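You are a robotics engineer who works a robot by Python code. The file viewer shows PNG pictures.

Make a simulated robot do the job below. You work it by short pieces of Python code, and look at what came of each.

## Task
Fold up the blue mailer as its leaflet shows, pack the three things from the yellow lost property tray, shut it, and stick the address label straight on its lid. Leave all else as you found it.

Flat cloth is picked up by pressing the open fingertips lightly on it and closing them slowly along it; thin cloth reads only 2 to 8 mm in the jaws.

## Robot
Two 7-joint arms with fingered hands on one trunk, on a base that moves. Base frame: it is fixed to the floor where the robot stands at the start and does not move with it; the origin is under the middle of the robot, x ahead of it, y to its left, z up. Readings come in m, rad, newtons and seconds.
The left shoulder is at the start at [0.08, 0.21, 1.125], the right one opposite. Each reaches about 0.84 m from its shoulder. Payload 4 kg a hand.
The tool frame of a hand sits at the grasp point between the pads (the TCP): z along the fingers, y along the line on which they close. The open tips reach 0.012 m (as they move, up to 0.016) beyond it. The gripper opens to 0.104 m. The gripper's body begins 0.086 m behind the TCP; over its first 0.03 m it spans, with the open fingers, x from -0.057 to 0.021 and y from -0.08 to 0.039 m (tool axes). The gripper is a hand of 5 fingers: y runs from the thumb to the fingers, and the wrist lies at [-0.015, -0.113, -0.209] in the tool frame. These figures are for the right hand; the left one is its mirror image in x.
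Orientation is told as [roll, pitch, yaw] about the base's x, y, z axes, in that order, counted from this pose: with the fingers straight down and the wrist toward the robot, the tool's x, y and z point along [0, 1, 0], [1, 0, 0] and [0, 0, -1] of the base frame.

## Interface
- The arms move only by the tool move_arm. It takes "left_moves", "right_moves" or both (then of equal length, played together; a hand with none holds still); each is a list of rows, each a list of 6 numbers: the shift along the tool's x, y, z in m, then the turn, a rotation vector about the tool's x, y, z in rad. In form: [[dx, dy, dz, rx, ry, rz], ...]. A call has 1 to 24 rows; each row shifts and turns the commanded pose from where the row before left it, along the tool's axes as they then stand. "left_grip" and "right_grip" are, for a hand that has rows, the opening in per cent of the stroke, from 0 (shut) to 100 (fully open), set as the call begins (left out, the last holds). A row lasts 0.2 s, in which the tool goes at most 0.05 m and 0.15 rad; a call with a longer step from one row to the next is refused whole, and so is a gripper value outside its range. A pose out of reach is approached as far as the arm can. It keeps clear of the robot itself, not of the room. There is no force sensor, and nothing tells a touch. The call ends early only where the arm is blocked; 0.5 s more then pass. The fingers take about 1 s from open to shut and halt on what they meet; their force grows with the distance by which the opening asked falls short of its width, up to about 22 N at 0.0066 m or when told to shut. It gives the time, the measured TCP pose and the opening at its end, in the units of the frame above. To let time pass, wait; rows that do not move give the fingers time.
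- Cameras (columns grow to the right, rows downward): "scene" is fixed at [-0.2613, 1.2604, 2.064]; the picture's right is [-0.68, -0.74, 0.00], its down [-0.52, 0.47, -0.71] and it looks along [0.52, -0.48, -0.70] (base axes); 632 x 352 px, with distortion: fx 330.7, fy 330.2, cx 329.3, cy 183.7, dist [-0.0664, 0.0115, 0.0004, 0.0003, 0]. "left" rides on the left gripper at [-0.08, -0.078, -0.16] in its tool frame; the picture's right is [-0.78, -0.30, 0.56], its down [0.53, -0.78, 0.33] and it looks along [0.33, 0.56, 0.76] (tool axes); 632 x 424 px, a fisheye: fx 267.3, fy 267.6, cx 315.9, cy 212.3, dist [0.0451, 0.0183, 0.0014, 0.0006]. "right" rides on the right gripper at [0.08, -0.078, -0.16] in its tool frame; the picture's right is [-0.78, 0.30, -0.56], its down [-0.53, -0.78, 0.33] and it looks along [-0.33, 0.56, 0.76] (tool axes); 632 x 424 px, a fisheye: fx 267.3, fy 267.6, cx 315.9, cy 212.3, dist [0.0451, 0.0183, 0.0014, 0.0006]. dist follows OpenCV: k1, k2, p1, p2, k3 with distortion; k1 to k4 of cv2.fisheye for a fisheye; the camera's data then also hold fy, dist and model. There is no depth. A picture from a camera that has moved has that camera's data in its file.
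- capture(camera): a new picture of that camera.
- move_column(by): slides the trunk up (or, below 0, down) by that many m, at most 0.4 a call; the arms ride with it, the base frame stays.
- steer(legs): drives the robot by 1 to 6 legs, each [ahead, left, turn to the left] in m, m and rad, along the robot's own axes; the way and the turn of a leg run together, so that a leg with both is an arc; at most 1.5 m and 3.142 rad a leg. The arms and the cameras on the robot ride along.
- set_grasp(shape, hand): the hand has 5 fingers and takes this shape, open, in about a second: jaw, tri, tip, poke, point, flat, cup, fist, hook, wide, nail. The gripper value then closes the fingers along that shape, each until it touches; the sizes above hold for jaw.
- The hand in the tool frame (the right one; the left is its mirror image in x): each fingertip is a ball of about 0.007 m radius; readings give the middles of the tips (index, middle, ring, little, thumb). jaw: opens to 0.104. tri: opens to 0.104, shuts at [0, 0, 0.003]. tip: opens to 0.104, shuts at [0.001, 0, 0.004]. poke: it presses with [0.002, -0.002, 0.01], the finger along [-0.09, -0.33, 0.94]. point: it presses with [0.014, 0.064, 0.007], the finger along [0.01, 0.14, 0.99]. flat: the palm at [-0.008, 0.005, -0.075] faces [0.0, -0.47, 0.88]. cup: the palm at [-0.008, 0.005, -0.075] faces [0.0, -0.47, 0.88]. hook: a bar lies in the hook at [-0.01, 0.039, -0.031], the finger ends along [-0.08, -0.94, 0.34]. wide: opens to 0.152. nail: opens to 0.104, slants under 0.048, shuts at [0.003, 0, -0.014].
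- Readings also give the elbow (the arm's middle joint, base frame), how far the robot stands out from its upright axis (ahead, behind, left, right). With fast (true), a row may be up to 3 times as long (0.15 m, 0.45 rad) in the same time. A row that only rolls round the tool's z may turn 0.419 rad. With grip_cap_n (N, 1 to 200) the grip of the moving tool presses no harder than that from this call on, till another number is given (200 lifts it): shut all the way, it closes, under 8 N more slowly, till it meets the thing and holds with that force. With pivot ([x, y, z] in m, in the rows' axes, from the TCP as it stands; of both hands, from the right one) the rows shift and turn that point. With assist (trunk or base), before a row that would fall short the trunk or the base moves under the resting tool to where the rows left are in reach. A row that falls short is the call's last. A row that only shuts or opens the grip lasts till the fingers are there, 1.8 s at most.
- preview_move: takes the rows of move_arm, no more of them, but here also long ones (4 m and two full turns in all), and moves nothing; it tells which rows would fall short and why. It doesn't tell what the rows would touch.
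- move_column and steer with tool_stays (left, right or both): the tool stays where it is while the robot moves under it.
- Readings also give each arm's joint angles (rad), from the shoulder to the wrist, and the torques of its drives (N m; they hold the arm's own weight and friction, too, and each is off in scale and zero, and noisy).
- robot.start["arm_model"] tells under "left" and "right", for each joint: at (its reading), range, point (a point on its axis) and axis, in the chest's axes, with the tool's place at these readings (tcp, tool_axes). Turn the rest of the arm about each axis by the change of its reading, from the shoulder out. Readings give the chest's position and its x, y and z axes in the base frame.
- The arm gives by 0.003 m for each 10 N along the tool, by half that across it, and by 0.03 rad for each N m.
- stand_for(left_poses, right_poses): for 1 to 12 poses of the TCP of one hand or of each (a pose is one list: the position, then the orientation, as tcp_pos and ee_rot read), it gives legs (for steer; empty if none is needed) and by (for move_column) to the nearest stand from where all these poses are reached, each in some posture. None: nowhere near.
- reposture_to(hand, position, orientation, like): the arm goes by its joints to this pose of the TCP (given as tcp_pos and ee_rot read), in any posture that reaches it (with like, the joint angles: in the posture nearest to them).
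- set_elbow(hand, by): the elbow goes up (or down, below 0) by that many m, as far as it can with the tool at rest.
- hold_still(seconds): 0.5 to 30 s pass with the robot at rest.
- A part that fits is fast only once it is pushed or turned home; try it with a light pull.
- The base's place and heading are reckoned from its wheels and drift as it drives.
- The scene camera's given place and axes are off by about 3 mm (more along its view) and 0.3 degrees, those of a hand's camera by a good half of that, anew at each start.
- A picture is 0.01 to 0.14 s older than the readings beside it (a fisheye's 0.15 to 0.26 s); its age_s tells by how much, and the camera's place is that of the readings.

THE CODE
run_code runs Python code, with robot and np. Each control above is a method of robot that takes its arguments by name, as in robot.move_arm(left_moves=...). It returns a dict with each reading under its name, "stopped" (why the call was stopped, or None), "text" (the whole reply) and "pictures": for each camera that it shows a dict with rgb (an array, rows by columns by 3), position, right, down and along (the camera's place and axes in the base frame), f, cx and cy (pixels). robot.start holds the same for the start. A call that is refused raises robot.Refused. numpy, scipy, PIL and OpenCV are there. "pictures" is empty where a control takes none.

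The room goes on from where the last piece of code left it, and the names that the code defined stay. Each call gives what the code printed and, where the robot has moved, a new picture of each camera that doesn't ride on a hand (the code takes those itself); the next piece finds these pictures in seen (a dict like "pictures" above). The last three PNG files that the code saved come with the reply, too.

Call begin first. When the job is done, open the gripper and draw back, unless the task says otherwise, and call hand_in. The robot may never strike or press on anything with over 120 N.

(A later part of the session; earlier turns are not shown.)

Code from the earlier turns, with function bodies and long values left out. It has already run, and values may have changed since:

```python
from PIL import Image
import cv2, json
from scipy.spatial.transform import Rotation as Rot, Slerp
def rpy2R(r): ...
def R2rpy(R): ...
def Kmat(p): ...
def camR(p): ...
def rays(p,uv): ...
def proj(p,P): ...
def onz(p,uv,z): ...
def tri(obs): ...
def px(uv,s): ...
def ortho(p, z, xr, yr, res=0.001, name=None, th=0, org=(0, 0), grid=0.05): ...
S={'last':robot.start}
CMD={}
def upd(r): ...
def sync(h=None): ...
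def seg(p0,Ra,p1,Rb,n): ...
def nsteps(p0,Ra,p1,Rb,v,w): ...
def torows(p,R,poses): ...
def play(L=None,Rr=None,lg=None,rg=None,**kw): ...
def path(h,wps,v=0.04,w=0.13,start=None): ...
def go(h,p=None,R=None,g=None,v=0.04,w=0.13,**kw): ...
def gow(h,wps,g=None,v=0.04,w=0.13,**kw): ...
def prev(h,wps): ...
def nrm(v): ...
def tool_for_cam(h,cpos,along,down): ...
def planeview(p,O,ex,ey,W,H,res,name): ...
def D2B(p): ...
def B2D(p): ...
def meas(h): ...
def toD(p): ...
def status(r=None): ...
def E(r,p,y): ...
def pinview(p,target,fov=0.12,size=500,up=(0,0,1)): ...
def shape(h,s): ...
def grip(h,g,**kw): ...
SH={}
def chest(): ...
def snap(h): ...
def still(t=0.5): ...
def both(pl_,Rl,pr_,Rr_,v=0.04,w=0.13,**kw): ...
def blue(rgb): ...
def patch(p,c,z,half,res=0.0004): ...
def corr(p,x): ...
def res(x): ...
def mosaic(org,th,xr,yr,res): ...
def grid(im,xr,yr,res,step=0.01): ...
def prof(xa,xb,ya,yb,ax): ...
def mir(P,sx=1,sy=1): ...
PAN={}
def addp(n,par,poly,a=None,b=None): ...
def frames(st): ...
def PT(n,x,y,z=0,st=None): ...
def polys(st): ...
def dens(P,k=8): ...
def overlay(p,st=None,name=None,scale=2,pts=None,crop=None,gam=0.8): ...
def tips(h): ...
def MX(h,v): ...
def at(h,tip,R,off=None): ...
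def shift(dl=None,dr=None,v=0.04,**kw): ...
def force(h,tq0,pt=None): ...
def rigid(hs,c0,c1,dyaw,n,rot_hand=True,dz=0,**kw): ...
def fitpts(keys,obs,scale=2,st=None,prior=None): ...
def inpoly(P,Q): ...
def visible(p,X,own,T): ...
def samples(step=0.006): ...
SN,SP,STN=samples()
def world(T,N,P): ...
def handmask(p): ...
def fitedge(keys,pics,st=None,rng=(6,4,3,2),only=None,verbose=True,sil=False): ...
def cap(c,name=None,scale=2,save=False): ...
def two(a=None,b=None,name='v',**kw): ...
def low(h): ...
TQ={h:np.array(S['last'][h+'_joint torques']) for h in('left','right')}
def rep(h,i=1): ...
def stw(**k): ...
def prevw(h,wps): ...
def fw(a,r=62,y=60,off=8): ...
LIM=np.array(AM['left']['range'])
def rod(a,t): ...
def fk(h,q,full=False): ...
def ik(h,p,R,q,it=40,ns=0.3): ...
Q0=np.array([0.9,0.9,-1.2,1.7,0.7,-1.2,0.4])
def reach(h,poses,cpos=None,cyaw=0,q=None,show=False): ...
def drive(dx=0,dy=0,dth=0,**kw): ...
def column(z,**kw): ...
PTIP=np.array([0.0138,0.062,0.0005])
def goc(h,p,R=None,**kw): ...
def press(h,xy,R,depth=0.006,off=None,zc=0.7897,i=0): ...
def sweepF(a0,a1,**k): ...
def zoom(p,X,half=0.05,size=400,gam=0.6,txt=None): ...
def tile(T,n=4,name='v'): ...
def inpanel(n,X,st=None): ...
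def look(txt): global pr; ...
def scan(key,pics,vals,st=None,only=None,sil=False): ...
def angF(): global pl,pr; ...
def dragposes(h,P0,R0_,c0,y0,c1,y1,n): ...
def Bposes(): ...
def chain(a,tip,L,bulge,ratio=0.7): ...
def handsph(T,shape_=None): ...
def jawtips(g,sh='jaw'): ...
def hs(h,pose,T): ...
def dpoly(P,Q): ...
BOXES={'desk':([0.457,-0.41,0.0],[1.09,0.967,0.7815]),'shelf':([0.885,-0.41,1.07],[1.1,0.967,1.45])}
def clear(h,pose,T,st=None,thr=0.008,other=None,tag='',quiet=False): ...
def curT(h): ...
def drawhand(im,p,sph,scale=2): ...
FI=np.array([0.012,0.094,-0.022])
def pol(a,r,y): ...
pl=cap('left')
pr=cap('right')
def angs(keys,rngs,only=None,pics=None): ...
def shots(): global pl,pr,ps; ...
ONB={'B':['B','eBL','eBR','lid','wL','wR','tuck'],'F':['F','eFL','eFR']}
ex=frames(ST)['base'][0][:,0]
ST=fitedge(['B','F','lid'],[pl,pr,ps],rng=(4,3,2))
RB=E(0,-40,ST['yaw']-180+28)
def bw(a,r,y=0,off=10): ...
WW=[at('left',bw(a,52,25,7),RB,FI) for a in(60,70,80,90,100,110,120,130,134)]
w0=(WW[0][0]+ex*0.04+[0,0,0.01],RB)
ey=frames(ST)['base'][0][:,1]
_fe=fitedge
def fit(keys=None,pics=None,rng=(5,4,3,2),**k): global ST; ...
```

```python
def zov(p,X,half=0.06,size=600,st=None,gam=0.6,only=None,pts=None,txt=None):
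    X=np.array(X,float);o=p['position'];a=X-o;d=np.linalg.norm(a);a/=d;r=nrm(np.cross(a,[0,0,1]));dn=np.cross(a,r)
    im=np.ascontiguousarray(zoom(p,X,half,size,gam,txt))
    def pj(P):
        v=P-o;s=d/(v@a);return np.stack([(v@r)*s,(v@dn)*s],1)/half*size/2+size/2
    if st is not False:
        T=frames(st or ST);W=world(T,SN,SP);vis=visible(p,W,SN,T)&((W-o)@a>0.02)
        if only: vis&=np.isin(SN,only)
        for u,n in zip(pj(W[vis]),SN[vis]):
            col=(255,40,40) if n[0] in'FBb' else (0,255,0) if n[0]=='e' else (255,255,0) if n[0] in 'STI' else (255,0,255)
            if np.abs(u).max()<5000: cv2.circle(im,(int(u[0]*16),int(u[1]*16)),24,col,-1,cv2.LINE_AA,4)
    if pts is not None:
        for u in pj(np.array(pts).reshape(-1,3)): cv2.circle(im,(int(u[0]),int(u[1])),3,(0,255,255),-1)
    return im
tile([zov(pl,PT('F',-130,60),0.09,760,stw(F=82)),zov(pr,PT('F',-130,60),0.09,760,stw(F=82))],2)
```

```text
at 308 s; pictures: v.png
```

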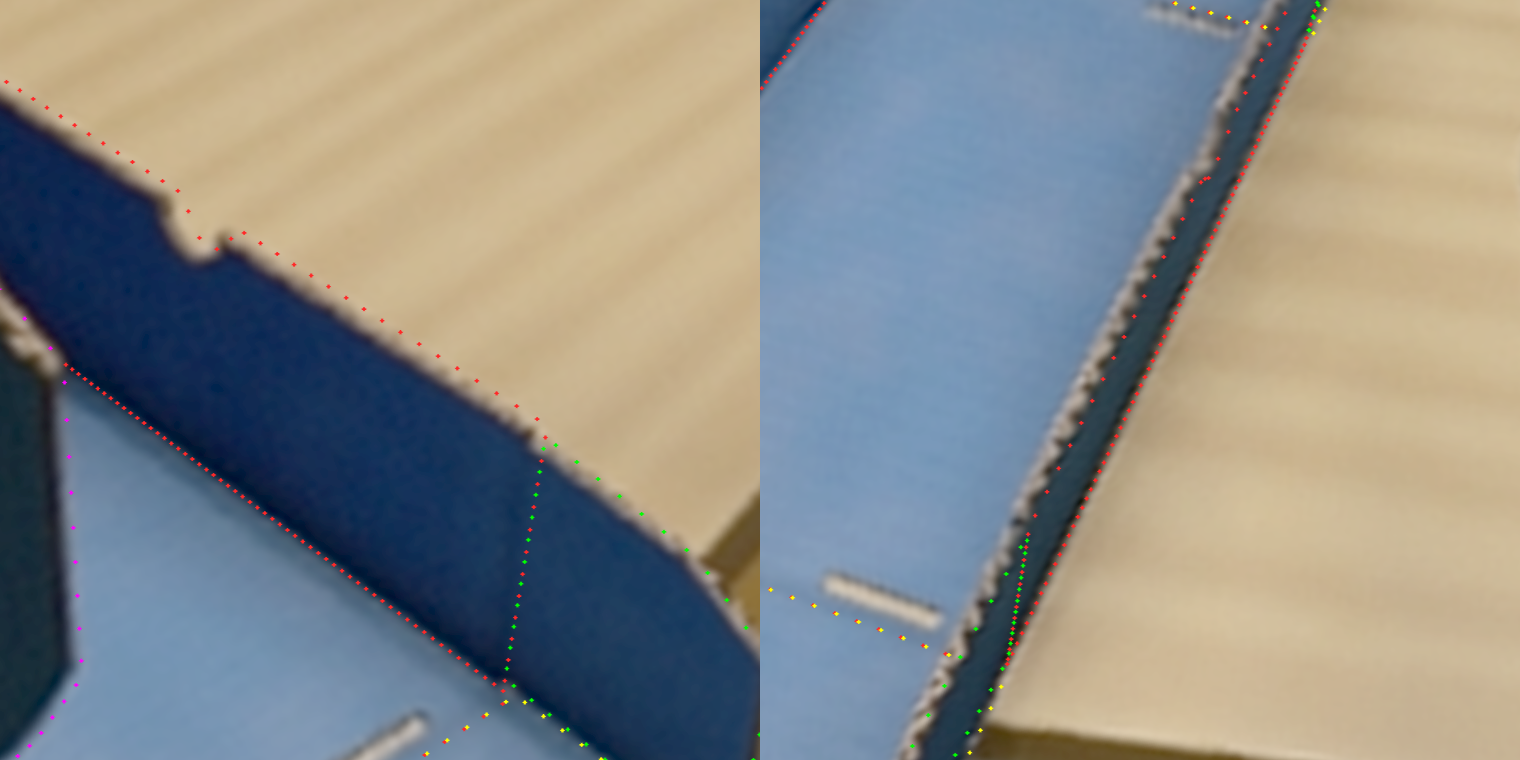

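```python
ST.update(F=85,eFL=0,eBL=0,eFR=0,wL=0,tuck=0,lid=0)
PK=np.array([0.002,-0.0005,0.0035]);PKT=SH['poke',100];PTT=SH['point',100].copy();PTT[0]=PTIP
def EB(r,p,y): return E(r,p,ST['yaw']+y)
HOLD=at('right',PT('base',5,-80,7),EB(0,0,-15),PK);clear('right',HOLD,PKT,tag='hold');HS=hs('right',HOLD,PKT)
def earpt(n,a,r=56,z=50,off=9):
    sx=1 if n[1]=='B' else -1;sy=1 if n[2]=='L' else -1
    return PT(n,sx*(76.4+z),sy*(117+r),-off,stw(**{n:a}))
def best(h,tip,T,off,st,cands,other,contact=('idxT','idx3','idx2'),pan=None,top=3,tag=''):
    out=[]
    for c in cands:
        o=clear(h,at(h,tip,EB(*c),off),T,st,thr=0.02,other=other,quiet=True)
        o=[(n,p_,d-(10 if n.startswith('other') else 0)) for n,p_,d in o if not(n==pan and p_ in contact and d>-4)]
        out.append((min([d for _,_,d in o]+[20]),c,o))
    out.sort(key=lambda x:-x[0])
    print(tag,[(m,c,min(o,key=lambda x:x[2])[:2] if o else '') for m,c,o in out[:top]])
cands=[(0,p_,y) for p_ in(-15,0,15) for y in(-135,-120,-105,-90,-75,-60,-45)]
for sh,T,off in(('point',PTT,PTIP),('poke',PKT,PK)):
    for a in(-10,20,45,70,100,130): best('left',earpt('eBL',a),T,off,stw(eBL=max(a,0)),cands,HS,pan='eBL',tag=sh+' eBL %d'%a)
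    for a in(-10,45,90,130): best('left',earpt('eFL',a),T,off,stw(eBL=90,eFL=max(a,0)),cands,HS,pan='eFL',tag=sh+' eFL %d'%a)
```

```text
hold base-idxT:-1 desk-idxT:2
point eBL -10 [(20, (0, -15, -135), ''), (20, (0, -15, -120), ''), (20, (0, -15, -105), '')]
point eBL 20 [(20, (0, -15, -135), ''), (20, (0, -15, -120), ''), (20, (0, -15, -105), '')]
point eBL 45 [(20, (0, -15, -120), ''), (20, (0, -15, -105), ''), (20, (0, -15, -90), '')]
point eBL 70 [(20, (0, -15, -75), ''), (20, (0, -15, -60), ''), (20, (0, -15, -45), '')]
point eBL 100 [(20, (0, -15, -60), ''), (20, (0, -15, -45), ''), (20, (0, 0, -45), '')]
point eBL 130 [(20, (0, -15, -45), ''), (18, (0, 0, -45), ('wL', 'palm')), (12, (0, -15, -60), ('wL', 'palm'))]
point eFL -10 [(20, (0, -15, -135), ''), (20, (0, -15, -120), ''), (20, (0, -15, -105), '')]
point eFL 45 [(20, (0, -15, -120), ''), (20, (0, -15, -105), ''), (20, (0, -15, -90), '')]
point eFL 90 [(20, (0, -15, -90), ''), (20, (0, -15, -75), ''), (20, (0, -15, -60), '')]
point eFL 130 [(20, (0, -15, -90), ''), (20, (0, -15, -75), ''), (20, (0, 0, -90), '')]
poke eBL -10 [(2, (0, -15, -120), ('wL', 'idx1')), (2, (0, -15, -105), ('wL', 'idx1')), (2, (0, -15, -90), ('wL', 'palm'))]
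poke eBL 20 [(-4, (0, -15, -60), ('wL', 'palm')), (-4, (0, -15, -45), ('wL', 'palm')), (-5, (0, -15, -75), ('wL', 'mid1'))]
poke eBL 45 [(-6, (0, -15, -45), ('wL', 'mid1')), (-11, (0, -15, -75), ('wL', 'ring1')), (-11, (0, -15, -60), ('wL', 'ring1'))]
poke eBL 70 [(0, (0, -15, -45), ('wL', 'lit1')), (-8, (0, -15, -60), ('wL', 'lit1')), (-13, (0, -15, -75), ('wL', 'palm'))]
poke eBL 100 [(3, (0, -15, -45), ('wL', 'lit1')), (-1, (0, -15, -60), ('wL', 'lit1')), (-6, (0, -15, -75), ('wL', 'palm'))]
poke eBL 130 [(-5, (0, -15, -45), ('lid', 'lit1')), (-9, (0, -15, -60), ('lid', 'lit1')), (-14, (0, -15, -75), ('lid', 'palm'))]
poke eFL -10 [(20, (0, -15, -135), ''), (20, (0, -15, -75), ''), (20, (0, -15, -60), '')]
poke eFL 45 [(20, (0, -15, -120), ''), (20, (0, -15, -105), ''), (20, (0, -15, -90), '')]
poke eFL 90 [(20, (0, -15, -90), ''), (20, (0, -15, -75), ''), (20, (0, -15, -60), '')]
poke eFL 130 [(20, (0, -15, -90), ''), (20, (0, -15, -75), ''), (17, (0, -15, -105), ('wL', 'wrist'))]
at 308 s; pictures: none, as the robot has not moved
```

```python
a=overlay(pl,gam=0.5);drawhand(a,pl,hs('left',meas('left'),curT('left')));b=overlay(pr,gam=0.4);drawhand(b,pr,hs('right',meas('right'),curT('right')))
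Image.fromarray(np.hstack([a[250:750,200:800],b[250:750,500:1100]])).save('v.png')
for T in(PTT,PKT):
    N,P,r=handsph(T);print([(n,np.round(P[N==n][0]*1000)) for n in('idx2','idx3','mid2','mid3','th2','th3','thT')])
print(curT('left'),curT('right'))
print(clear('left',at('left',earpt('eBL',45),EB(0,-15,-90)),PTT,stw(eBL=45),thr=0.03))
```

```text
[('idx2', array([ 11.,  50., -46.])), ('idx3', array([ 13.,  58., -21.])), ('mid2', array([-10.,  32., -36.])), ('mid3', array([ -9.,   3., -36.])), ('th2', array([ 15., -19., -57.])), ('th3', array([ 20.,   7., -32.])), ('thT', array([ 18.,  31., -27.]))]
[('idx2', array([  5.,  16., -42.])), ('idx3', array([  3.,   8., -17.])), ('mid2', array([-10.,  40., -37.])), ('mid3', array([ -9.,  12., -30.])), ('th2', array([ 13., -45., -54.])), ('th3', array([ 13., -21., -27.])), ('thT', array([  7.,  -2., -41.]))]
[[ 0.0135  0.0626  0.0001]
 [-0.0102 -0.0068 -0.0567]
 [-0.0248 -0.0088 -0.0628]
 [-0.0373 -0.0097 -0.0665]
 [ 0.0184  0.0316 -0.0265]] [[ 0.0023  0.0012  0.0025]
 [-0.0091 -0.0041 -0.0464]
 [-0.0254 -0.0079 -0.0548]
 [-0.0365 -0.009  -0.0612]
 [ 0.0067 -0.0024 -0.0402]]
 eBL-idxT:0
[('eBL', 'idxT', 0)]
at 308 s; pictures: v.png
```

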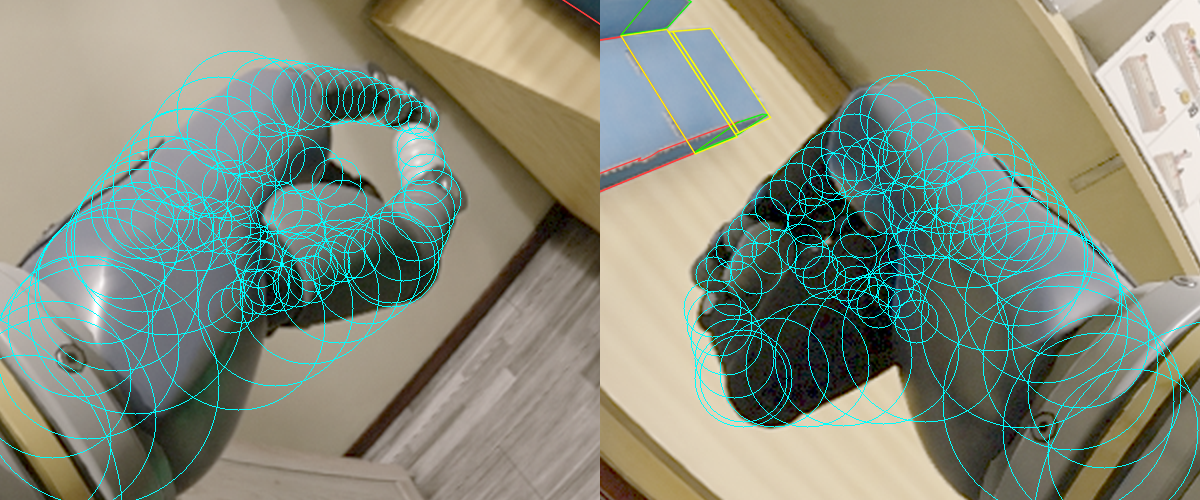

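```python
def clear(h,pose,T,st=None,thr=0.008,other=None,tag='',quiet=False,ign=None):
    N,X,r=hs(h,pose,T);Tf=frames(st or ST);o=[]
    for n,d in PAN.items():
        R,t=Tf[n];L=(X-t)@R;D=np.hypot(dpoly(d['poly'],L[:,:2]),L[:,2])-r-0.0015
        if ign and n in ign: D=np.where(np.isin(N,ign[n])&(D>-0.004),1,D)
        k=D.argmin()
        if D[k]<thr: o.append((n,str(N[k]),int(round(D[k]*1000))))
    for n,(a,b) in BOXES.items():
        D=np.linalg.norm(np.maximum(np.maximum(np.array(a)-X,X-np.array(b)),0),axis=1)-r;k=D.argmin()
        if D[k]<thr: o.append((n,str(N[k]),int(round(D[k]*1000))))
    if other is not None:
        N2,X2,r2=other;D=np.linalg.norm(X[:,None]-X2[None],axis=2)-r[:,None]-r2[None];i,j=np.unravel_index(D.argmin(),D.shape)
        if D[i,j]<0.03: o.append(('other:'+N2[j],str(N[i]),int(round(D[i,j]*1000))))
    if not quiet: print(tag,' '.join('%s-%s:%d'%x for x in o))
    return o
IDX=['idxT','idx3','idx2']
def score(h,pose,T,st,other,ign):
    o=clear(h,pose,T,st,thr=0.02,other=other,quiet=True,ign=ign)
    o=[(n,p_,d-(10 if n.startswith('other') else 0)) for n,p_,d in o]
    return min(o,key=lambda x:x[2]) if o else ('','',20)
ys=(-120,-105,-90,-75,-60,-45,-30);print(ys)
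for n,extra in(('eBL',{}),('eFL',{'eBL':90})):
  for pt in(-12,0,10):
    print(n,'pitch',pt)
    for a in(-10,20,45,70,100,130):
        print('  ',a,['%s/%s %d'%score('left',at('left',earpt(n,a,z=52),EB(0,pt,y)),PTT,stw(**{n:max(a,0)},**extra),HS,{n:IDX}) for y in ys])
```

```text
(-120, -105, -90, -75, -60, -45, -30)
eBL pitch -12
   -10 ['/ 20', '/ 20', '/ 20', 'eBL/thT 17', 'eBL/thT 13', 'eBL/thT 13', 'eBL/thT 12']
   20 ['/ 20', '/ 20', '/ 20', '/ 20', 'eBL/thT 18', 'eBL/thT 17', 'eBL/thT 18']
   45 ['wL/mid1 15', '/ 20', '/ 20', '/ 20', '/ 20', 'eBL/thT 19', 'eBL/thT 18']
   70 ['wL/mid1 -6', 'wL/ring1 4', 'wL/ring1 13', '/ 20', '/ 20', '/ 20', '/ 20']
   100 ['wL/palm -13', 'wL/ring1 -12', 'wL/palm -11', 'wL/palm 6', '/ 20', '/ 20', 'eFL/th1 17']
   130 ['wL/palm -18', 'wL/palm -16', 'wL/ring1 -10', 'wL/palm -10', 'wL/palm 10', '/ 20', '/ 20']
eBL pitch 0
   -10 ['/ 20', '/ 20', '/ 20', '/ 20', 'wL/idx1 17', 'wL/idx1 12', 'wL/idx1 6']
   20 ['wL/idx1 15', 'wL/idx1 17', 'wL/idx1 18', 'wL/idx1 20', '/ 20', '/ 20', '/ 20']
   45 ['wL/mid1 -3', 'wL/mid1 2', 'wL/mid1 10', 'wL/mid1 18', '/ 20', '/ 20', '/ 20']
   70 ['wL/palm -15', 'wL/palm -11', 'wL/ring1 -5', 'wL/ring1 9', '/ 20', '/ 20', '/ 20']
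   100 ['wL/palm -16', 'wL/palm -14', 'wL/palm -16', 'wL/palm -8', 'wL/palm 9', '/ 20', '/ 20']
   130 ['wL/palm -18', 'wL/palm -18', 'wL/palm -11', 'wL/palm -16', 'wL/palm 0', 'wL/palm 18', '/ 20']
eBL pitch 10
   -10 ['/ 20', '/ 20', 'wL/idx1 18', 'wL/idx1 15', 'wL/idx1 11', 'wL/palm 7', 'wL/palm 1']
   20 ['wL/idx1 1', 'wL/idx1 3', 'wL/idx1 5', 'wL/idx1 7', 'wL/idx1 8', 'wL/idx1 9', 'wL/idx1 10']
   45 ['wL/mid1 -12', 'wL/mid1 -11', 'wL/mid1 -4', 'wL/mid1 4', 'wL/mid1 11', 'wL/mid1 18', '/ 20']
   70 ['wL/palm -17', 'wL/palm -13', 'wL/ring1 -9', 'wL/palm -6', 'wL/palm 7', '/ 20', '/ 20']
   100 ['wL/palm -18', 'wL/palm -15', 'wL/palm -17', 'wL/palm -12', 'wL/palm -1', 'wL/palm 13', '/ 20']
   130 ['wL/palm -17', 'wL/palm -19', 'wL/palm -13', 'wL/palm -17', 'wL/palm -9', 'wL/palm 5', '/ 20']
eFL pitch -12
   -10 ['eFL/thT 14', 'eFL/thT 19', '/ 20', '/ 20', '/ 20', '/ 20', '/ 20']
   20 ['eFL/thT 19', '/ 20', '/ 20', '/ 20', '/ 20', '/ 20', '/ 20']
   45 ['/ 20', '/ 20', '/ 20', '/ 20', '/ 20', '/ 20', '/ 20']
   70 ['wL/palm 2', 'wL/palm 19', '/ 20', '/ 20', '/ 20', '/ 20', '/ 20']
   100 ['wL/palm -16', 'wL/palm 4', 'eBL/idxT 19', 'eBL/idxT 19', 'eBL/idxT 19', 'eBL/idxT 19', 'eFL/thT 11']
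   130 ['wL/palm -18', 'wL/palm 5', '/ 20', 'eFL/thT 19', 'eFL/thT 11', 'F/th2 0', 'F/th3 -6']
eFL pitch 0
   -10 ['eFL/thT 18', '/ 20', '/ 20', '/ 20', '/ 20', '/ 20', '/ 20']
   20 ['/ 20', '/ 20', '/ 20', '/ 20', '/ 20', '/ 20', '/ 20']
   45 ['/ 20', '/ 20', '/ 20', '/ 20', '/ 20', '/ 20', '/ 20']
   70 ['wL/palm 2', 'wL/palm 18', '/ 20', '/ 20', '/ 20', '/ 20', '/ 20']
   100 ['wL/palm -17', 'wL/palm 4', 'eBL/idxT 19', 'eBL/idxT 19', 'eBL/idxT 19', 'eBL/idxT 19', 'eFL/thT 13']
   130 ['wL/palm -20', 'wL/palm 5', '/ 20', 'eFL/thT 19', 'eFL/thT 13', 'F/th2 7', 'F/th2 5']
eFL pitch 10
   -10 ['/ 20', '/ 20', '/ 20', '/ 20', '/ 20', '/ 20', '/ 20']
   20 ['/ 20', '/ 20', '/ 20', '/ 20', '/ 20', '/ 20', '/ 20']
   45 ['/ 20', '/ 20', '/ 20', '/ 20', '/ 20', '/ 20', '/ 20']
   70 ['wL/palm 1', 'wL/palm 18', '/ 20', '/ 20', '/ 20', '/ 20', '/ 20']
   100 ['wL/palm -14', 'wL/palm 3', 'eBL/idxT 19', 'eBL/idxT 19', 'eBL/idxT 19', 'eBL/idxT 19', 'eFL/thT 15']
   130 ['wL/palm -9', 'wL/palm 8', '/ 20', 'eFL/thT 20', 'eFL/thT 15', 'eFL/thT 12', 'eFL/thT 11']
at 308 s; pictures: none, as the robot has not moved
```

```python
def earposes(n,amax=134,a0=-12):
    mirr=1 if n[2]=='L' else -1;h='left' if mirr==1 else 'right';out=[]
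    for a in np.r_[np.arange(a0,amax-4,8.),amax]:
        y=np.interp(a,[20,45,70,100,130],[-90,-76,-64,-54,-47]) if n[1]=='B' else np.interp(a,[70,130],[-90,-85])
        out.append((a,at(h,earpt(n,a,z=48),EB(0,-7,y*mirr))))
    return out
EP=earposes('eBL');up_=np.array([0,0,1.])
print(min([score('left',w,PTT,stw(eBL=max(a,0)),HS,{'eBL':IDX}) for a,w in EP],key=lambda x:x[2]))
ey=frames(ST)['base'][0][:,1];ex=frames(ST)['base'][0][:,0]
w0=(EP[0][1][0]+ey*0.05+ex*0.005+up_*0.03,EP[0][1][1])
prevw('left',[w0]+[w for a,w in EP]);prevw('right',[(HOLD[0]+up_*0.1,HOLD[1]),HOLD])
```

```text
('eBL', 'thT', 18)
left every row is in reach
right right hand would fall short: row 2 (row 2: joint 4 at its end (1 is at the shoulder); short by 0.038 m and 0.0 rad; the last pose is in reach with the trunk moved by -0.05 m; with assist the robot looks for a place from which the rows are in reach)
at 308 s; pictures: scene
```

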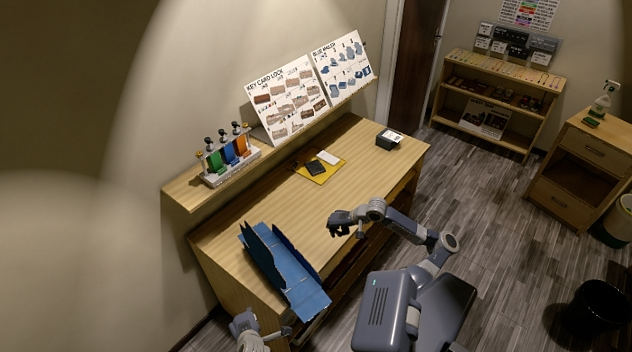

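```python
def stands(WL,WR,xs,ys,zs,yaws=(0,),top=6):
    res_=[]
    for cx in xs:
        for cy in ys:
            for cz in zs:
                for cw in yaws:
                    a=reach('left',WL,[cx,cy,cz],cw) if WL else 9;b=reach('right',WR,[cx,cy,cz],cw) if WR else 9;res_.append((min(a,b),cx,cy,cz,cw,a,b))
    for r in sorted(res_)[::-1][:top]: print(np.array(r))
stands([w for a,w in EP[::4]+EP[-1:]],[HOLD],(-0.03,0.02,0.07),(0.8,0.86,0.92,0.98),(1.08,1.16))
```

```text
[0.31 0.02 0.86 1.16 0.   0.31 0.51]
[0.29 0.02 0.98 1.16 0.   0.29 0.45]
[0.25 0.02 0.92 1.16 0.   0.25 0.51]
[0.25 0.02 0.8  1.16 0.   0.25 0.43]
[0.23 0.02 0.92 1.08 0.   0.23 0.66]
[0.22 0.07 0.86 1.16 0.   0.22 0.89]
at 308 s; pictures: none, as the robot has not moved
```

```python
def stand(x,y,z,yaw=0):
    c,C=chest();hy=np.degrees(np.arctan2(C[1,0],C[0,0]))
    if z>c[2]+0.005: column(z)
    legs=[];dth=yaw-hy
    d=C.T@np.array([x-c[0],y-c[1],0])
    if np.hypot(d[0],d[1])>0.004: legs.append([float(d[0]),float(d[1]),0.])
    if abs(dth)>1.5: legs.append([0.,0.,float(np.radians(dth))])
    if legs:
        r=upd(robot.steer(legs=legs));sync()
        if r['stopped']: print('STOP',r['stopped'])
    if z<chest()[0][2]-0.005: column(z)
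    print('chest',chest()[0],round(np.degrees(np.arctan2(chest()[1][1,0],chest()[1][0,0])),1))
both([0.33,1.20,1.0],E(0,-10,-25),[0.42,0.70,0.98],E(0,-10,20))
stand(0.03,0.90,1.16);shots();fit(['x','y','yaw','B'])
HOLD=at('right',PT('base',5,-80,7),EB(0,0,-15),PK);HS=hs('right',HOLD,PKT);EP=earposes('eBL')
w0=(EP[0][1][0]+ey*0.05+ex*0.005+up_*0.03,EP[0][1][1])
prevw('left',[w0]+[w for a,w in EP]);prevw('right',[(HOLD[0]+up_*0.1,HOLD[1]),HOLD])
def checkpath(h,wps,T=None,st=None,thr=0.01,other=None):
    T=curT(h) if T is None else T
    o='left' if h=='right' else 'right';other=other or hs(o,CMD[o],curT(o));worst={}
    for i,w in enumerate(path(h,wps,0.02,0.1)):
        for n,p_,d in clear(h,w,T,st,thr=thr,other=other,quiet=True):
            if d<worst.get(n,(0,99))[1]: worst[n]=(p_,d,i)
    print(h,'path',worst);return worst
checkpath('right',[(HOLD[0]+up_*0.11,HOLD[1]),HOLD]);checkpath('left',[w0,EP[0][1]],other=HS);
```

```text
chest [0.0301 0.8989 1.1585] -0.3
edge {'x': 0.6025, 'y': 0.8037, 'yaw': 76.3, 'B': 92.3} n 793 med 0.44
left left hand would fall short: row 1, 2, 3, 4, 5, 6, 7, 8, 9, 10, 11, 12, 13, 14, 15, 16, 17, 18, 19, 20 (row 1: the arm would meet the robot's body; short by 0.164 m and 0.157 rad; another posture of the arm reaches the last pose; with assist the robot looks for a place from which the rows are in reach)
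right every row is in reach
right path {'base': ('idxT', -1, 20), 'desk': ('idxT', 3, 20)}
left path {}
at 313 s; pictures: scene
```

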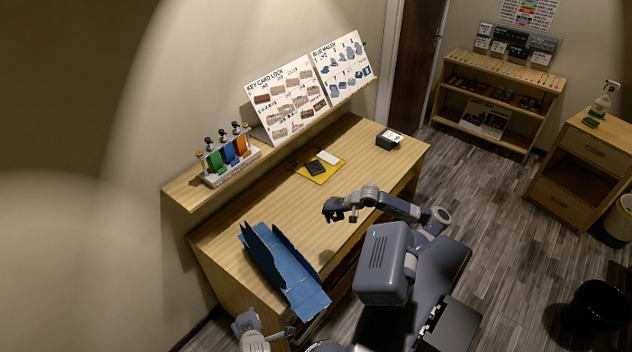

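```python
def reach(h,poses,cpos=None,cyaw=None,q=None,show=False):
    if cyaw is None: cyaw=np.degrees(np.arctan2(chest()[1][1,0],chest()[1][0,0]))
    cpos=chest()[0] if cpos is None else np.array(cpos);C=Rot.from_euler('z',cyaw,degrees=True).as_matrix();q=Q0 if q is None else q;mm=9;ee=0
    for k,(p,R) in enumerate(poses):
        q,e,el=ik(h,C.T@(p-cpos),C.T@R,q,it=40 if k==0 else 20);m=np.minimum(q-LIM[:,0],LIM[:,1]-q);mm=min(mm,m.min());ee=max(ee,e)
        pts=fk(h,q,True)[2]
        for X in(pts[5],(pts[5]+pts[3])/2,pts[3]):
            d=np.hypot(max(X[0]-0.12,0),max(abs(X[1])-0.17,0));mm=min(mm,(d-0.09)*6)
        if show: print(np.round(q,2),'e %.3f'%e,'elbow',np.round(cpos+C@el,2))
    return round(mm,2) if ee<0.003 else -round(ee,3)
EF=earposes('eFL')
stands([w0]+[w for a,w in EP[::5]+EP[-1:]+EF[::5]+EF[-1:]],[HOLD],(-0.1,-0.05,0.0),(0.68,0.76,0.84,0.92),(1.12,1.2),(10,25))
```

```text
[ 0.44 -0.05  0.68  1.12 25.    0.44  0.49]
[ 0.38 -0.05  0.76  1.12 25.    0.38  0.65]
[ 0.19 -0.05  0.84  1.12 25.    0.19  0.7 ]
[ 0.17 -0.05  0.92  1.12 10.    0.24  0.17]
[ 0.17 -0.05  0.84  1.12 10.    0.17  0.18]
[ 0.13 -0.1   0.84  1.12 25.    0.47  0.13]
at 313 s; pictures: none, as the robot has not moved
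```

```python
both([0.36,1.22,1.06],E(0,-10,-20),[0.40,0.55,1.04],E(0,-10,5))
upd(robot.steer(legs=[[-0.08,0,0],[0,0,np.radians(25)]]));sync()
stand(-0.05,0.73,1.14,25);status()
both([0.30,1.10,0.98],E(0,-10,-15),[0.48,0.62,0.98],E(0,-5,35))
shots();fit(['x','y','yaw','B'],rng=(8,5,4,3,2))
HOLD=at('right',PT('base',5,-80,7),EB(0,0,-15),PK);HS=hs('right',HOLD,PKT);EP=earposes('eBL')
w0=(EP[0][1][0]+ey*0.05+ex*0.005+up_*0.03,EP[0][1][1])
prevw('left',[w0]+[w for a,w in EP]);prevw('right',[(HOLD[0]+up_*0.1,HOLD[1]),HOLD])
checkpath('right',[(HOLD[0]+up_*0.11,HOLD[1]),HOLD]);checkpath('left',[w0,EP[0][1]],other=HS);
```

```text
chest [-0.0495  0.7277  1.1424] 24.4
  L [0.1157 1.1603 1.0421] rpy [ 0.2 -9.9  4.6] err [0. 0. 0.] 0.0 point 0.0959 q [ 1.86  1.24 -0.9   2.23  1.73 -1.48 -0.04]
  R [0.4321 0.5676 1.023 ] rpy [ -0.2 -10.2  29.9] err [0. 0. 0.] 0.0 poke 0.0 q [ 1.76  1.21 -1.01  2.22  1.39 -1.43  0.22]
edge {'x': 0.6022, 'y': 0.8005, 'yaw': 76.1, 'B': 92.2} n 781 med 0.28
left every row is in reach
right every row is in reach
right path {'base': ('idxT', -1, 19), 'desk': ('idxT', 3, 19)}
left path {}
at 322 s; pictures: scene
```

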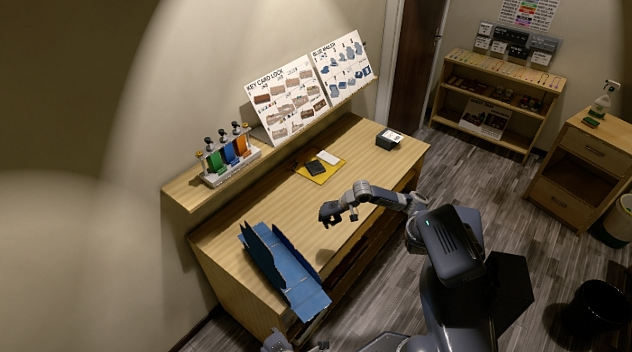

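```python
go('right',HOLD[0]+up_*0.11,HOLD[1]);press('right',PT('base',5,-80),HOLD[1],depth=0.007,off=PK)
goc('left',*w0);goc('left',*EP[0][1],v=0.02);TQ['left']=np.array(S['last']['left_joint torques'])
print(inpanel('eBL',tips('left')[0]))
gow('left',[w for a,w in EP if 0>a or a<=101],v=0.012);rep('left',0);shots();angs(['eBL'],[(50,140)]);two()
```

```text
r cmd [0.683  0.7856 0.7862] err [1.4 0.4 7. ] tipz [791.4 839.6 848.1 854.6 834. ] F [ 1.2  0.9 12.5]
[125.0846 170.0131 -22.4953]
l cmd [0.4314 0.8353 0.8222] err [-1.5  3.7  2.6] tipz [830.2 880.1 885.8 889.3 855.3] F [-6.3  3.   0. ]
{'eBL': 74.0}
at 335 s; pictures: scene, v.png
```

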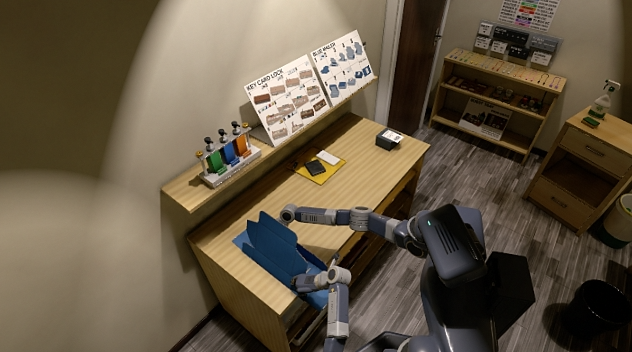

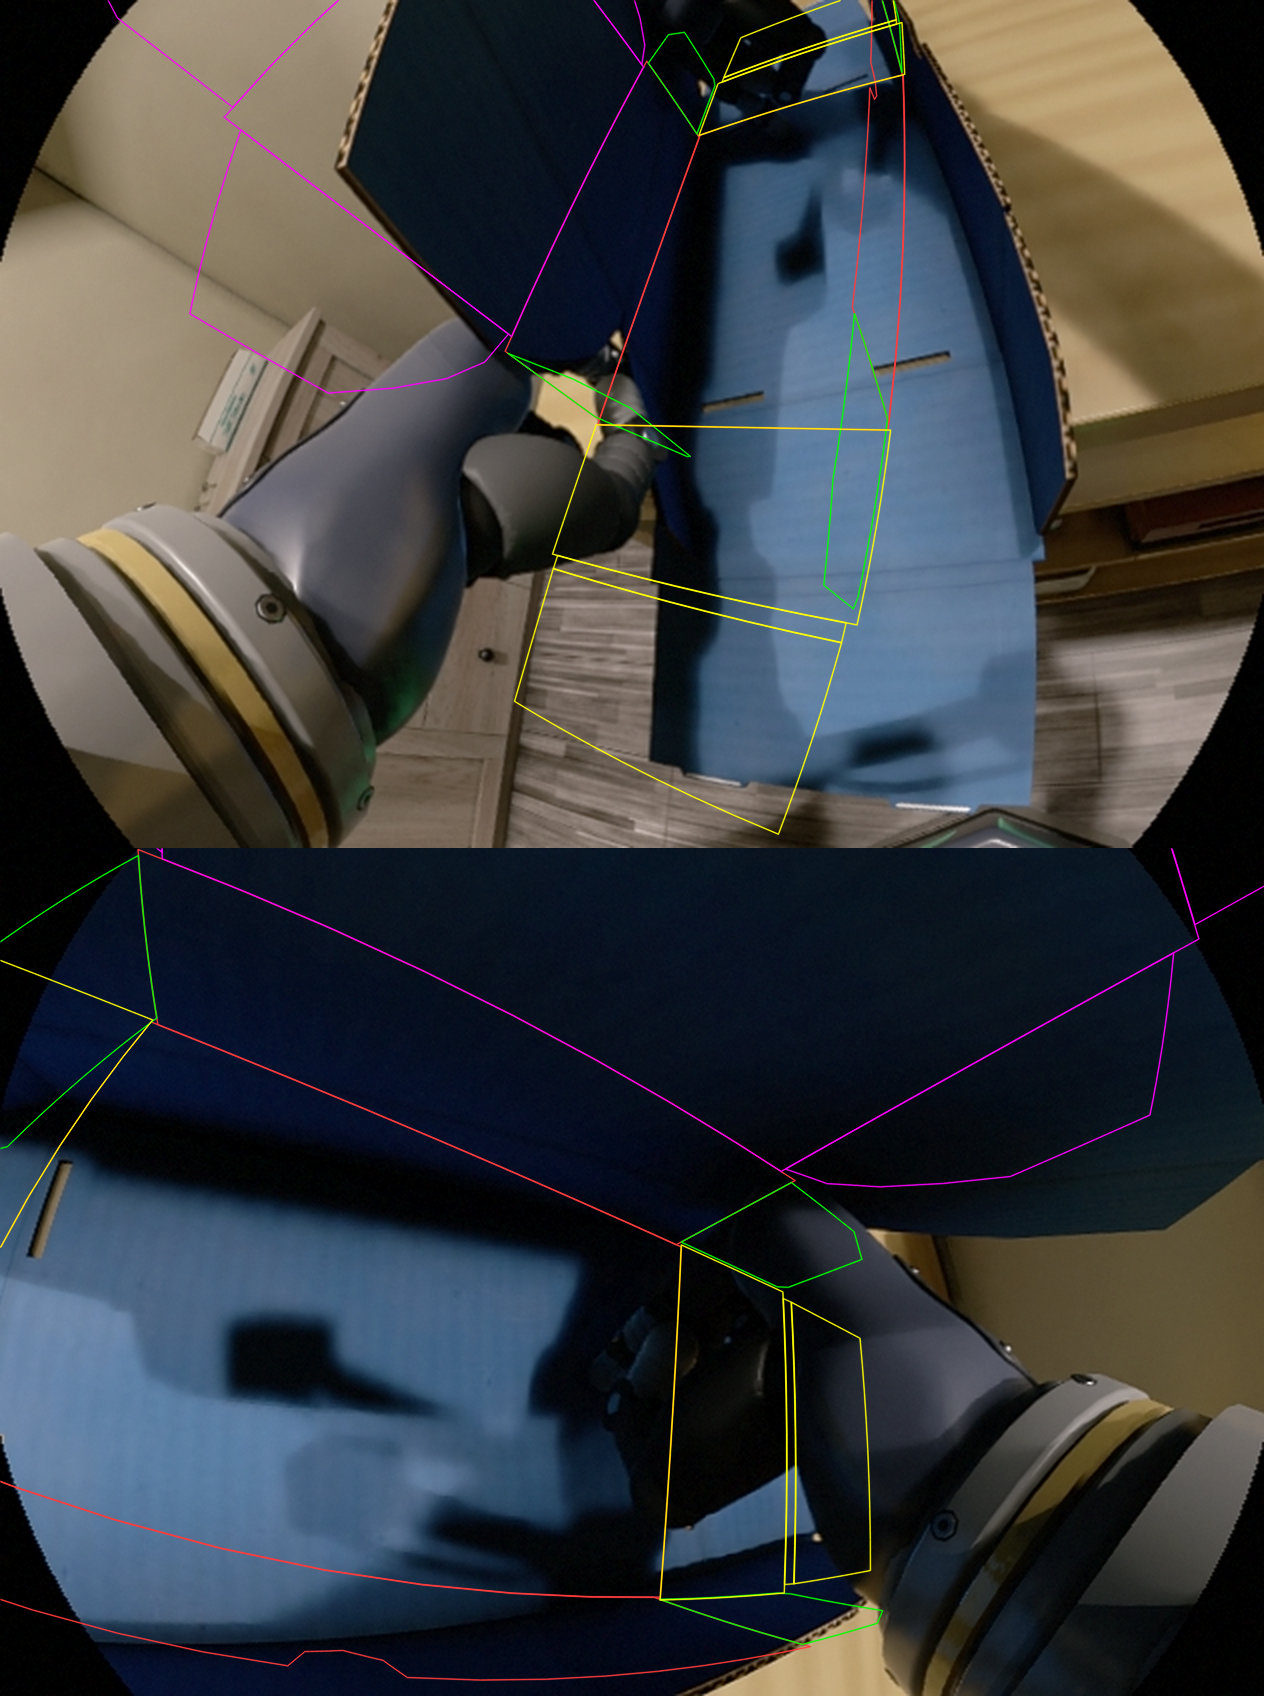

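```python
plA,prA=pl,pr
gow('left',[w for a,w in EP if a<=95][::-1][:7],v=0.012);rep('left',0)
go('left',CMD['left'][0]+ey*0.06+up_*0.02,v=0.02);go('left',[0.30,1.0,0.98],E(0,-10,-10));sync('left');shots();ST['eBL']=0
two()
```

```text
l cmd [0.392  0.8949 0.8231] err [-0.1 -0.   0.1] tipz [831.2 878.6 884.5 888.  853.4] F [ 2.  -1.4 -1.6]
at 340 s; pictures: scene, v.png
```

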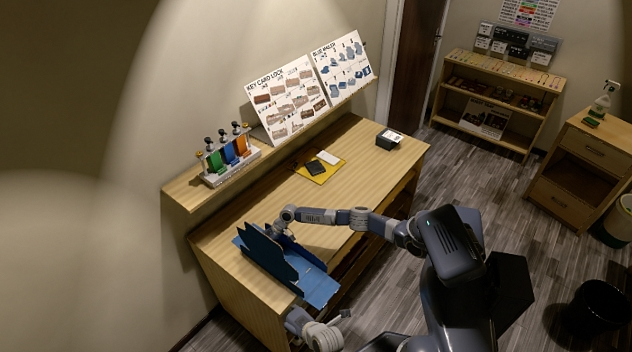

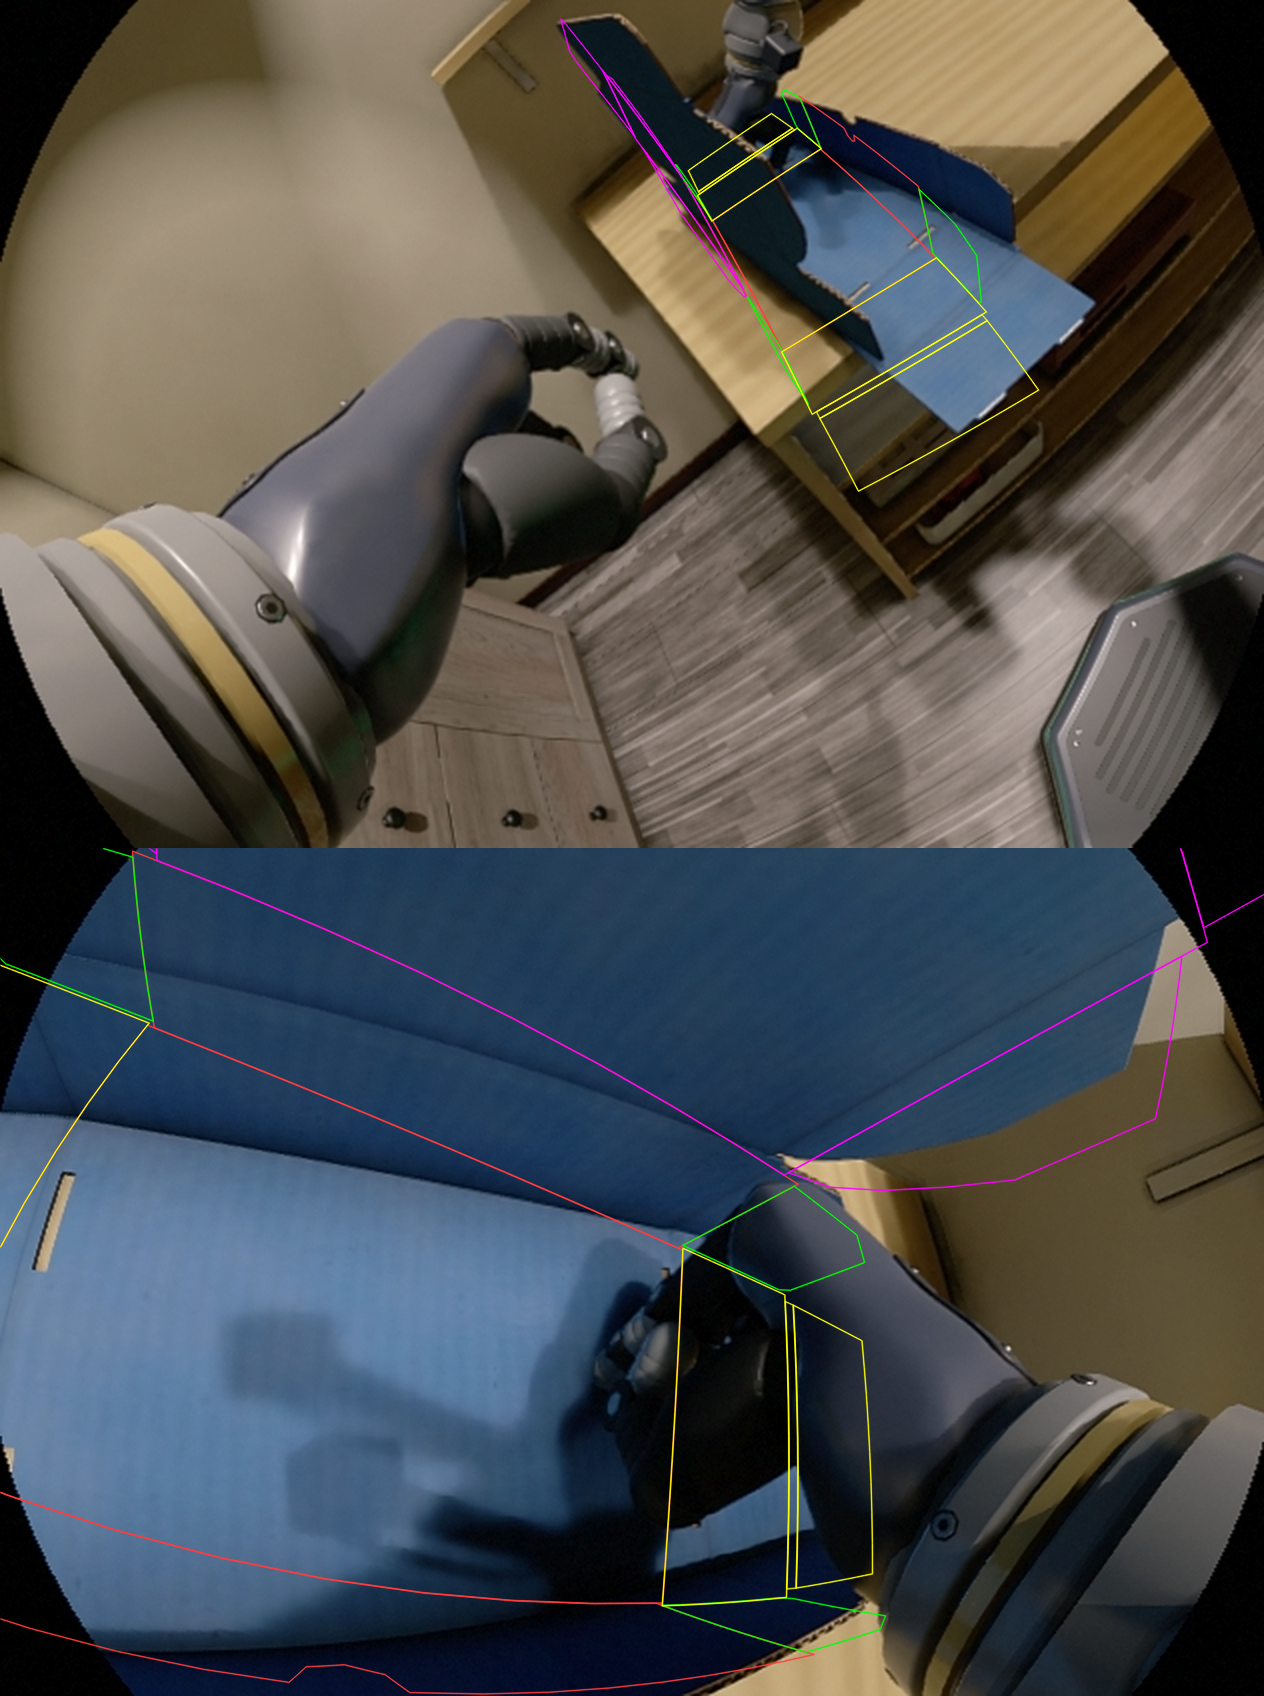

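```python
ST=fitpts(['x','y','yaw'],[(pl,'base',(40,113.6),(858,292)),(pl,'base',(-40,113.6),(921,238)),(pr,'base',(40,113.6),(54,1221-848)),(pl,'IL',(70.5,269.5),(958,433)),(pl,'IL',(-70.5,269.5),(1095,298))])
ST['eBL']=3;fit(['x','y','yaw','B','eBL','SL','lid'])
sA=fitpts(['x','y','yaw','B','eBL','SL'],[(plA,'base',(40,113.6),(733,401)),(plA,'base',(-40,113.6),(911,364)),(prA,'base',(40,113.6),(50,1210-848)),(plA,'IL',(70.5,269.5),(650,762)),(plA,'SL',(-77.5,193),(1043,558)),(plA,'wL',(269,172),(343,168)),(prA,'wR',(213,-172),(1166,1229-848)),(plA,'eBL',(84,188.5),(700,552))],st=stw(B=105,eBL=10))
tile([zov(plA,PT('eBL',110,150,0,sA),0.08,760,sA,gam=0.4),zov(pl,PT('eBL',110,150),0.08,760,gam=0.5)],2)
```

```text
fit {'x': 0.6102, 'y': 0.7839, 'yaw': 89.7} res [-1.7  1.5 -0.8 -0.5 -0.5  0.5  0.2 -0.6 -0.5  1.2]
edge {'x': 0.6128, 'y': 0.7811, 'yaw': 88.6, 'B': 92.4, 'eBL': 6.1, 'SL': 1.6, 'lid': -1.5} n 288 med 0.2
fit {'x': 0.6087, 'y': 0.7801, 'yaw': 88.7, 'B': 110.2, 'eBL': 19.4, 'SL': -3.3} res [ -0.7   1.2  -1.4  -0.5   1.6   5.3   0.2  -0.1   0.4  -3.4  -0.1   1.3 -79.4   1.9   0.3   3.7]
at 340 s; pictures: v.png
```

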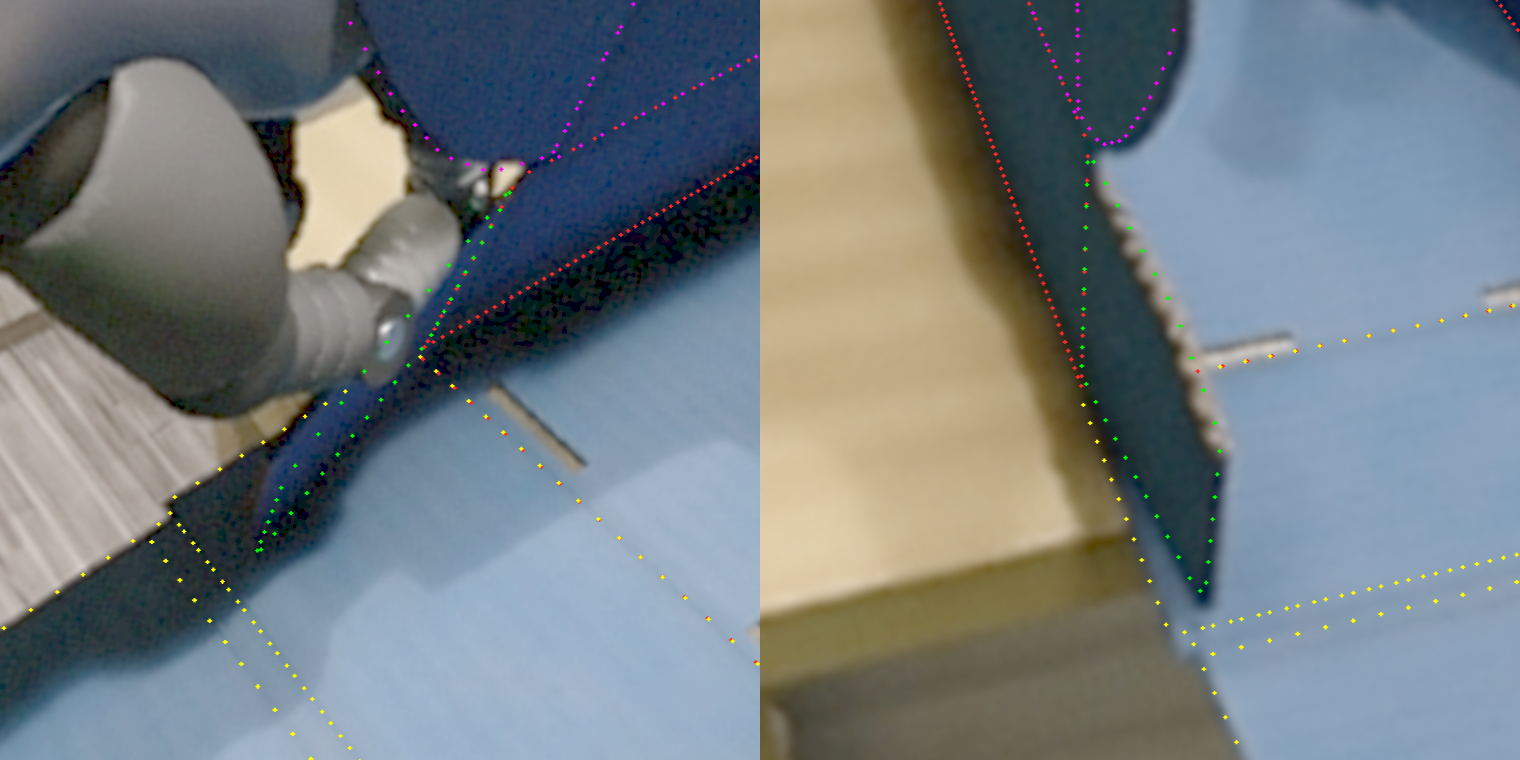

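```python
ST.update(x=0.6115,y=0.7825,yaw=89.0,B=92.4,eBL=4,SL=0,lid=0)
fit(['x','y','yaw'],pics=[pl])
HS=hs('right',meas('right'),curT('right'))
ys=(-135,-120,-105,-90,-75,-60,-45);print(ys)
for n,extra in(('eBL',{}),):
  for pt,z in((-10,14),(-10,28),(-10,42)):
    print(n,'pitch',pt,z)
    for a in(-10,20,45,70,100,130):
        print('  ',a,['%s/%s %d'%score('left',at('left',earpt(n,a,z=z,r=58),EB(0,pt,y)),PTT,stw(**{n:max(a,0)},**extra),HS,{n:IDX,'SL':['idxT','idx3'],'base':['idxT','idx3']}) for y in ys])
```

```text
edge {'x': 0.6111, 'y': 0.7871, 'yaw': 90.5} n 90 med 0.3
(-135, -120, -105, -90, -75, -60, -45)
eBL pitch -10 14
   -10 ['desk/idxT 19', 'desk/idxT 19', 'eBL/idx1 18', 'eBL/idx1 13', 'eBL/idx1 8', 'eBL/idx1 3', 'eBL/idx1 -1']
   20 ['TL/idxT 14', 'TL/idxT 14', 'eBL/idx1 14', 'eBL/idx1 10', 'eBL/idx1 6', 'eBL/idx1 1', 'eBL/idx2 -4']
   45 ['desk/idxT 11', 'desk/idxT 11', 'desk/idxT 11', 'desk/idxT 11', 'desk/idxT 11', 'eBL/idx1 8', 'eBL/idx1 4']
   70 ['wL/mid1 3', 'desk/idxT 7', 'desk/idxT 7', 'desk/idxT 7', 'desk/idxT 7', 'desk/idxT 7', 'desk/idxT 7']
   100 ['B/ring1 -9', 'wL/palm -14', 'wL/ring1 -4', 'wL/palm 5', 'desk/idxT 7', 'desk/idxT 7', 'desk/idxT 7']
   130 ['wL/palm -17', 'wL/palm -15', 'wL/palm -16', 'wL/palm -8', 'wL/palm -6', 'desk/idxT 7', 'desk/idxT 7']
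eBL pitch -10 28
   -10 ['/ 20', '/ 20', '/ 20', 'eBL/thT 16', 'eBL/thT 10', 'eBL/thT 4', 'eBL/thT 1']
   20 ['/ 20', 'eBL/idx1 20', 'eBL/idx1 18', 'eBL/idx1 15', 'eBL/idx1 13', 'eBL/idx1 10', 'eBL/idx1 8']
   45 ['wL/mid1 17', '/ 20', '/ 20', 'eBL/idx1 19', 'eBL/idx1 17', 'eBL/idx1 14', 'eBL/idx1 11']
   70 ['wL/mid1 -5', 'wL/palm 4', 'wL/ring1 12', '/ 20', 'eBL/idx1 20', 'eBL/idx1 18', 'eBL/idx1 16']
   100 ['wL/palm -15', 'wL/palm -16', 'wL/ring1 -11', 'wL/palm -3', 'wL/palm 12', 'eBL/idx1 20', 'eBL/idx1 19']
   130 ['wL/palm -17', 'wL/palm -15', 'wL/palm -16', 'wL/palm -10', 'wL/palm -10', 'wL/palm 10', 'eBL/idx1 19']
eBL pitch -10 42
   -10 ['/ 20', '/ 20', '/ 20', 'eBL/thT 18', 'eBL/thT 12', 'eBL/thT 7', 'eBL/thT 6']
   20 ['/ 20', '/ 20', '/ 20', '/ 20', 'eBL/thT 17', 'eBL/thT 14', 'eBL/thT 13']
   45 ['wL/mid1 11', 'wL/mid1 16', '/ 20', '/ 20', '/ 20', 'eBL/thT 19', 'eBL/thT 15']
   70 ['wL/mid1 -11', 'wL/palm -2', 'wL/ring1 5', 'wL/ring1 16', '/ 20', '/ 20', '/ 20']
   100 ['wL/palm -16', 'wL/palm -16', 'wL/ring1 -11', 'wL/palm -10', 'wL/palm 7', '/ 20', '/ 20']
   130 ['wL/palm -17', 'wL/palm -15', 'wL/palm -16', 'wL/palm -11', 'wL/palm -10', 'wL/palm 10', '/ 20']
at 340 s; pictures: none, as the robot has not moved
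```

```python
ST.update(x=0.611,y=0.784,yaw=89.5)
def axes():
    global ex,ey
    R=frames(ST)['base'][0];ex,ey=R[:,0],R[:,1]
axes()
def earposes(n,amax=134,a0=-12):
    mirr=1 if n[2]=='L' else -1;h='left' if mirr==1 else 'right';out=[]
    for a in np.r_[np.arange(a0,amax-4,8.),amax]:
        y=np.interp(a,[20,45,70,100,130],[-105,-90,-75,-57,-43]) if n[1]=='B' else np.interp(a,[0,45,90,130],[-60,-70,-85,-88])
        z=np.interp(a,[55,100,134],[14,30,36])
        st=stw(**{n:a,n[1]:min(ST[n[1]],90)});sx=1 if n[1]=='B' else -1
        out.append((a,at(h,PT(n,sx*(76.4+z),mirr*(117+57),-9,st),EB(0,-10,y*mirr))))
    return out
EP=earposes('eBL');w0=(EP[0][1][0]+ey*0.05+ex*0.005+up_*0.04,EP[0][1][1])
prevw('left',[w0]+[w for a,w in EP]);checkpath('left',[w0,EP[0][1]])
print([score('left',w,PTT,stw(eBL=max(a,0)),HS,{'eBL':IDX})[2] for a,w in EP])
goc('left',*w0);goc('left',*EP[0][1],v=0.02);TQ['left']=np.array(S['last']['left_joint torques'])
T=[]
for lo,hi in((-12,30),(30,62)):
    gow('left',[w for a,w in EP if lo<a<=hi],v=0.012);rep('left',0);shots();ST['eBL']=hi-6
    T.append(zov(pl,PT('eBL',110,150),0.08,600,gam=0.4))
    if np.linalg.norm(force('left',TQ['left'])[:2])>5.5: break
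tile(T,2)
```

```text
left every row is in reach
left path {}
[16, 10, 6, 6, 6, 6, 6, 6, 6, 7, 10, 13, 16, 19, 20, 20, 20, 20, 20]
l cmd [0.3824 0.868  0.7872] err [-0.7 -0.7 -1.2] tipz [796.9 840.6 846.3 849.7 817.6] F [-1.7  1.8  1.2]
l cmd [0.3955 0.8215 0.789 ] err [-1.2 -0.1 -1.9] tipz [798.3 841.7 847.4 850.9 818.7] F [-1.4 -1.  -0.5]
at 349 s; pictures: scene, v.png
```

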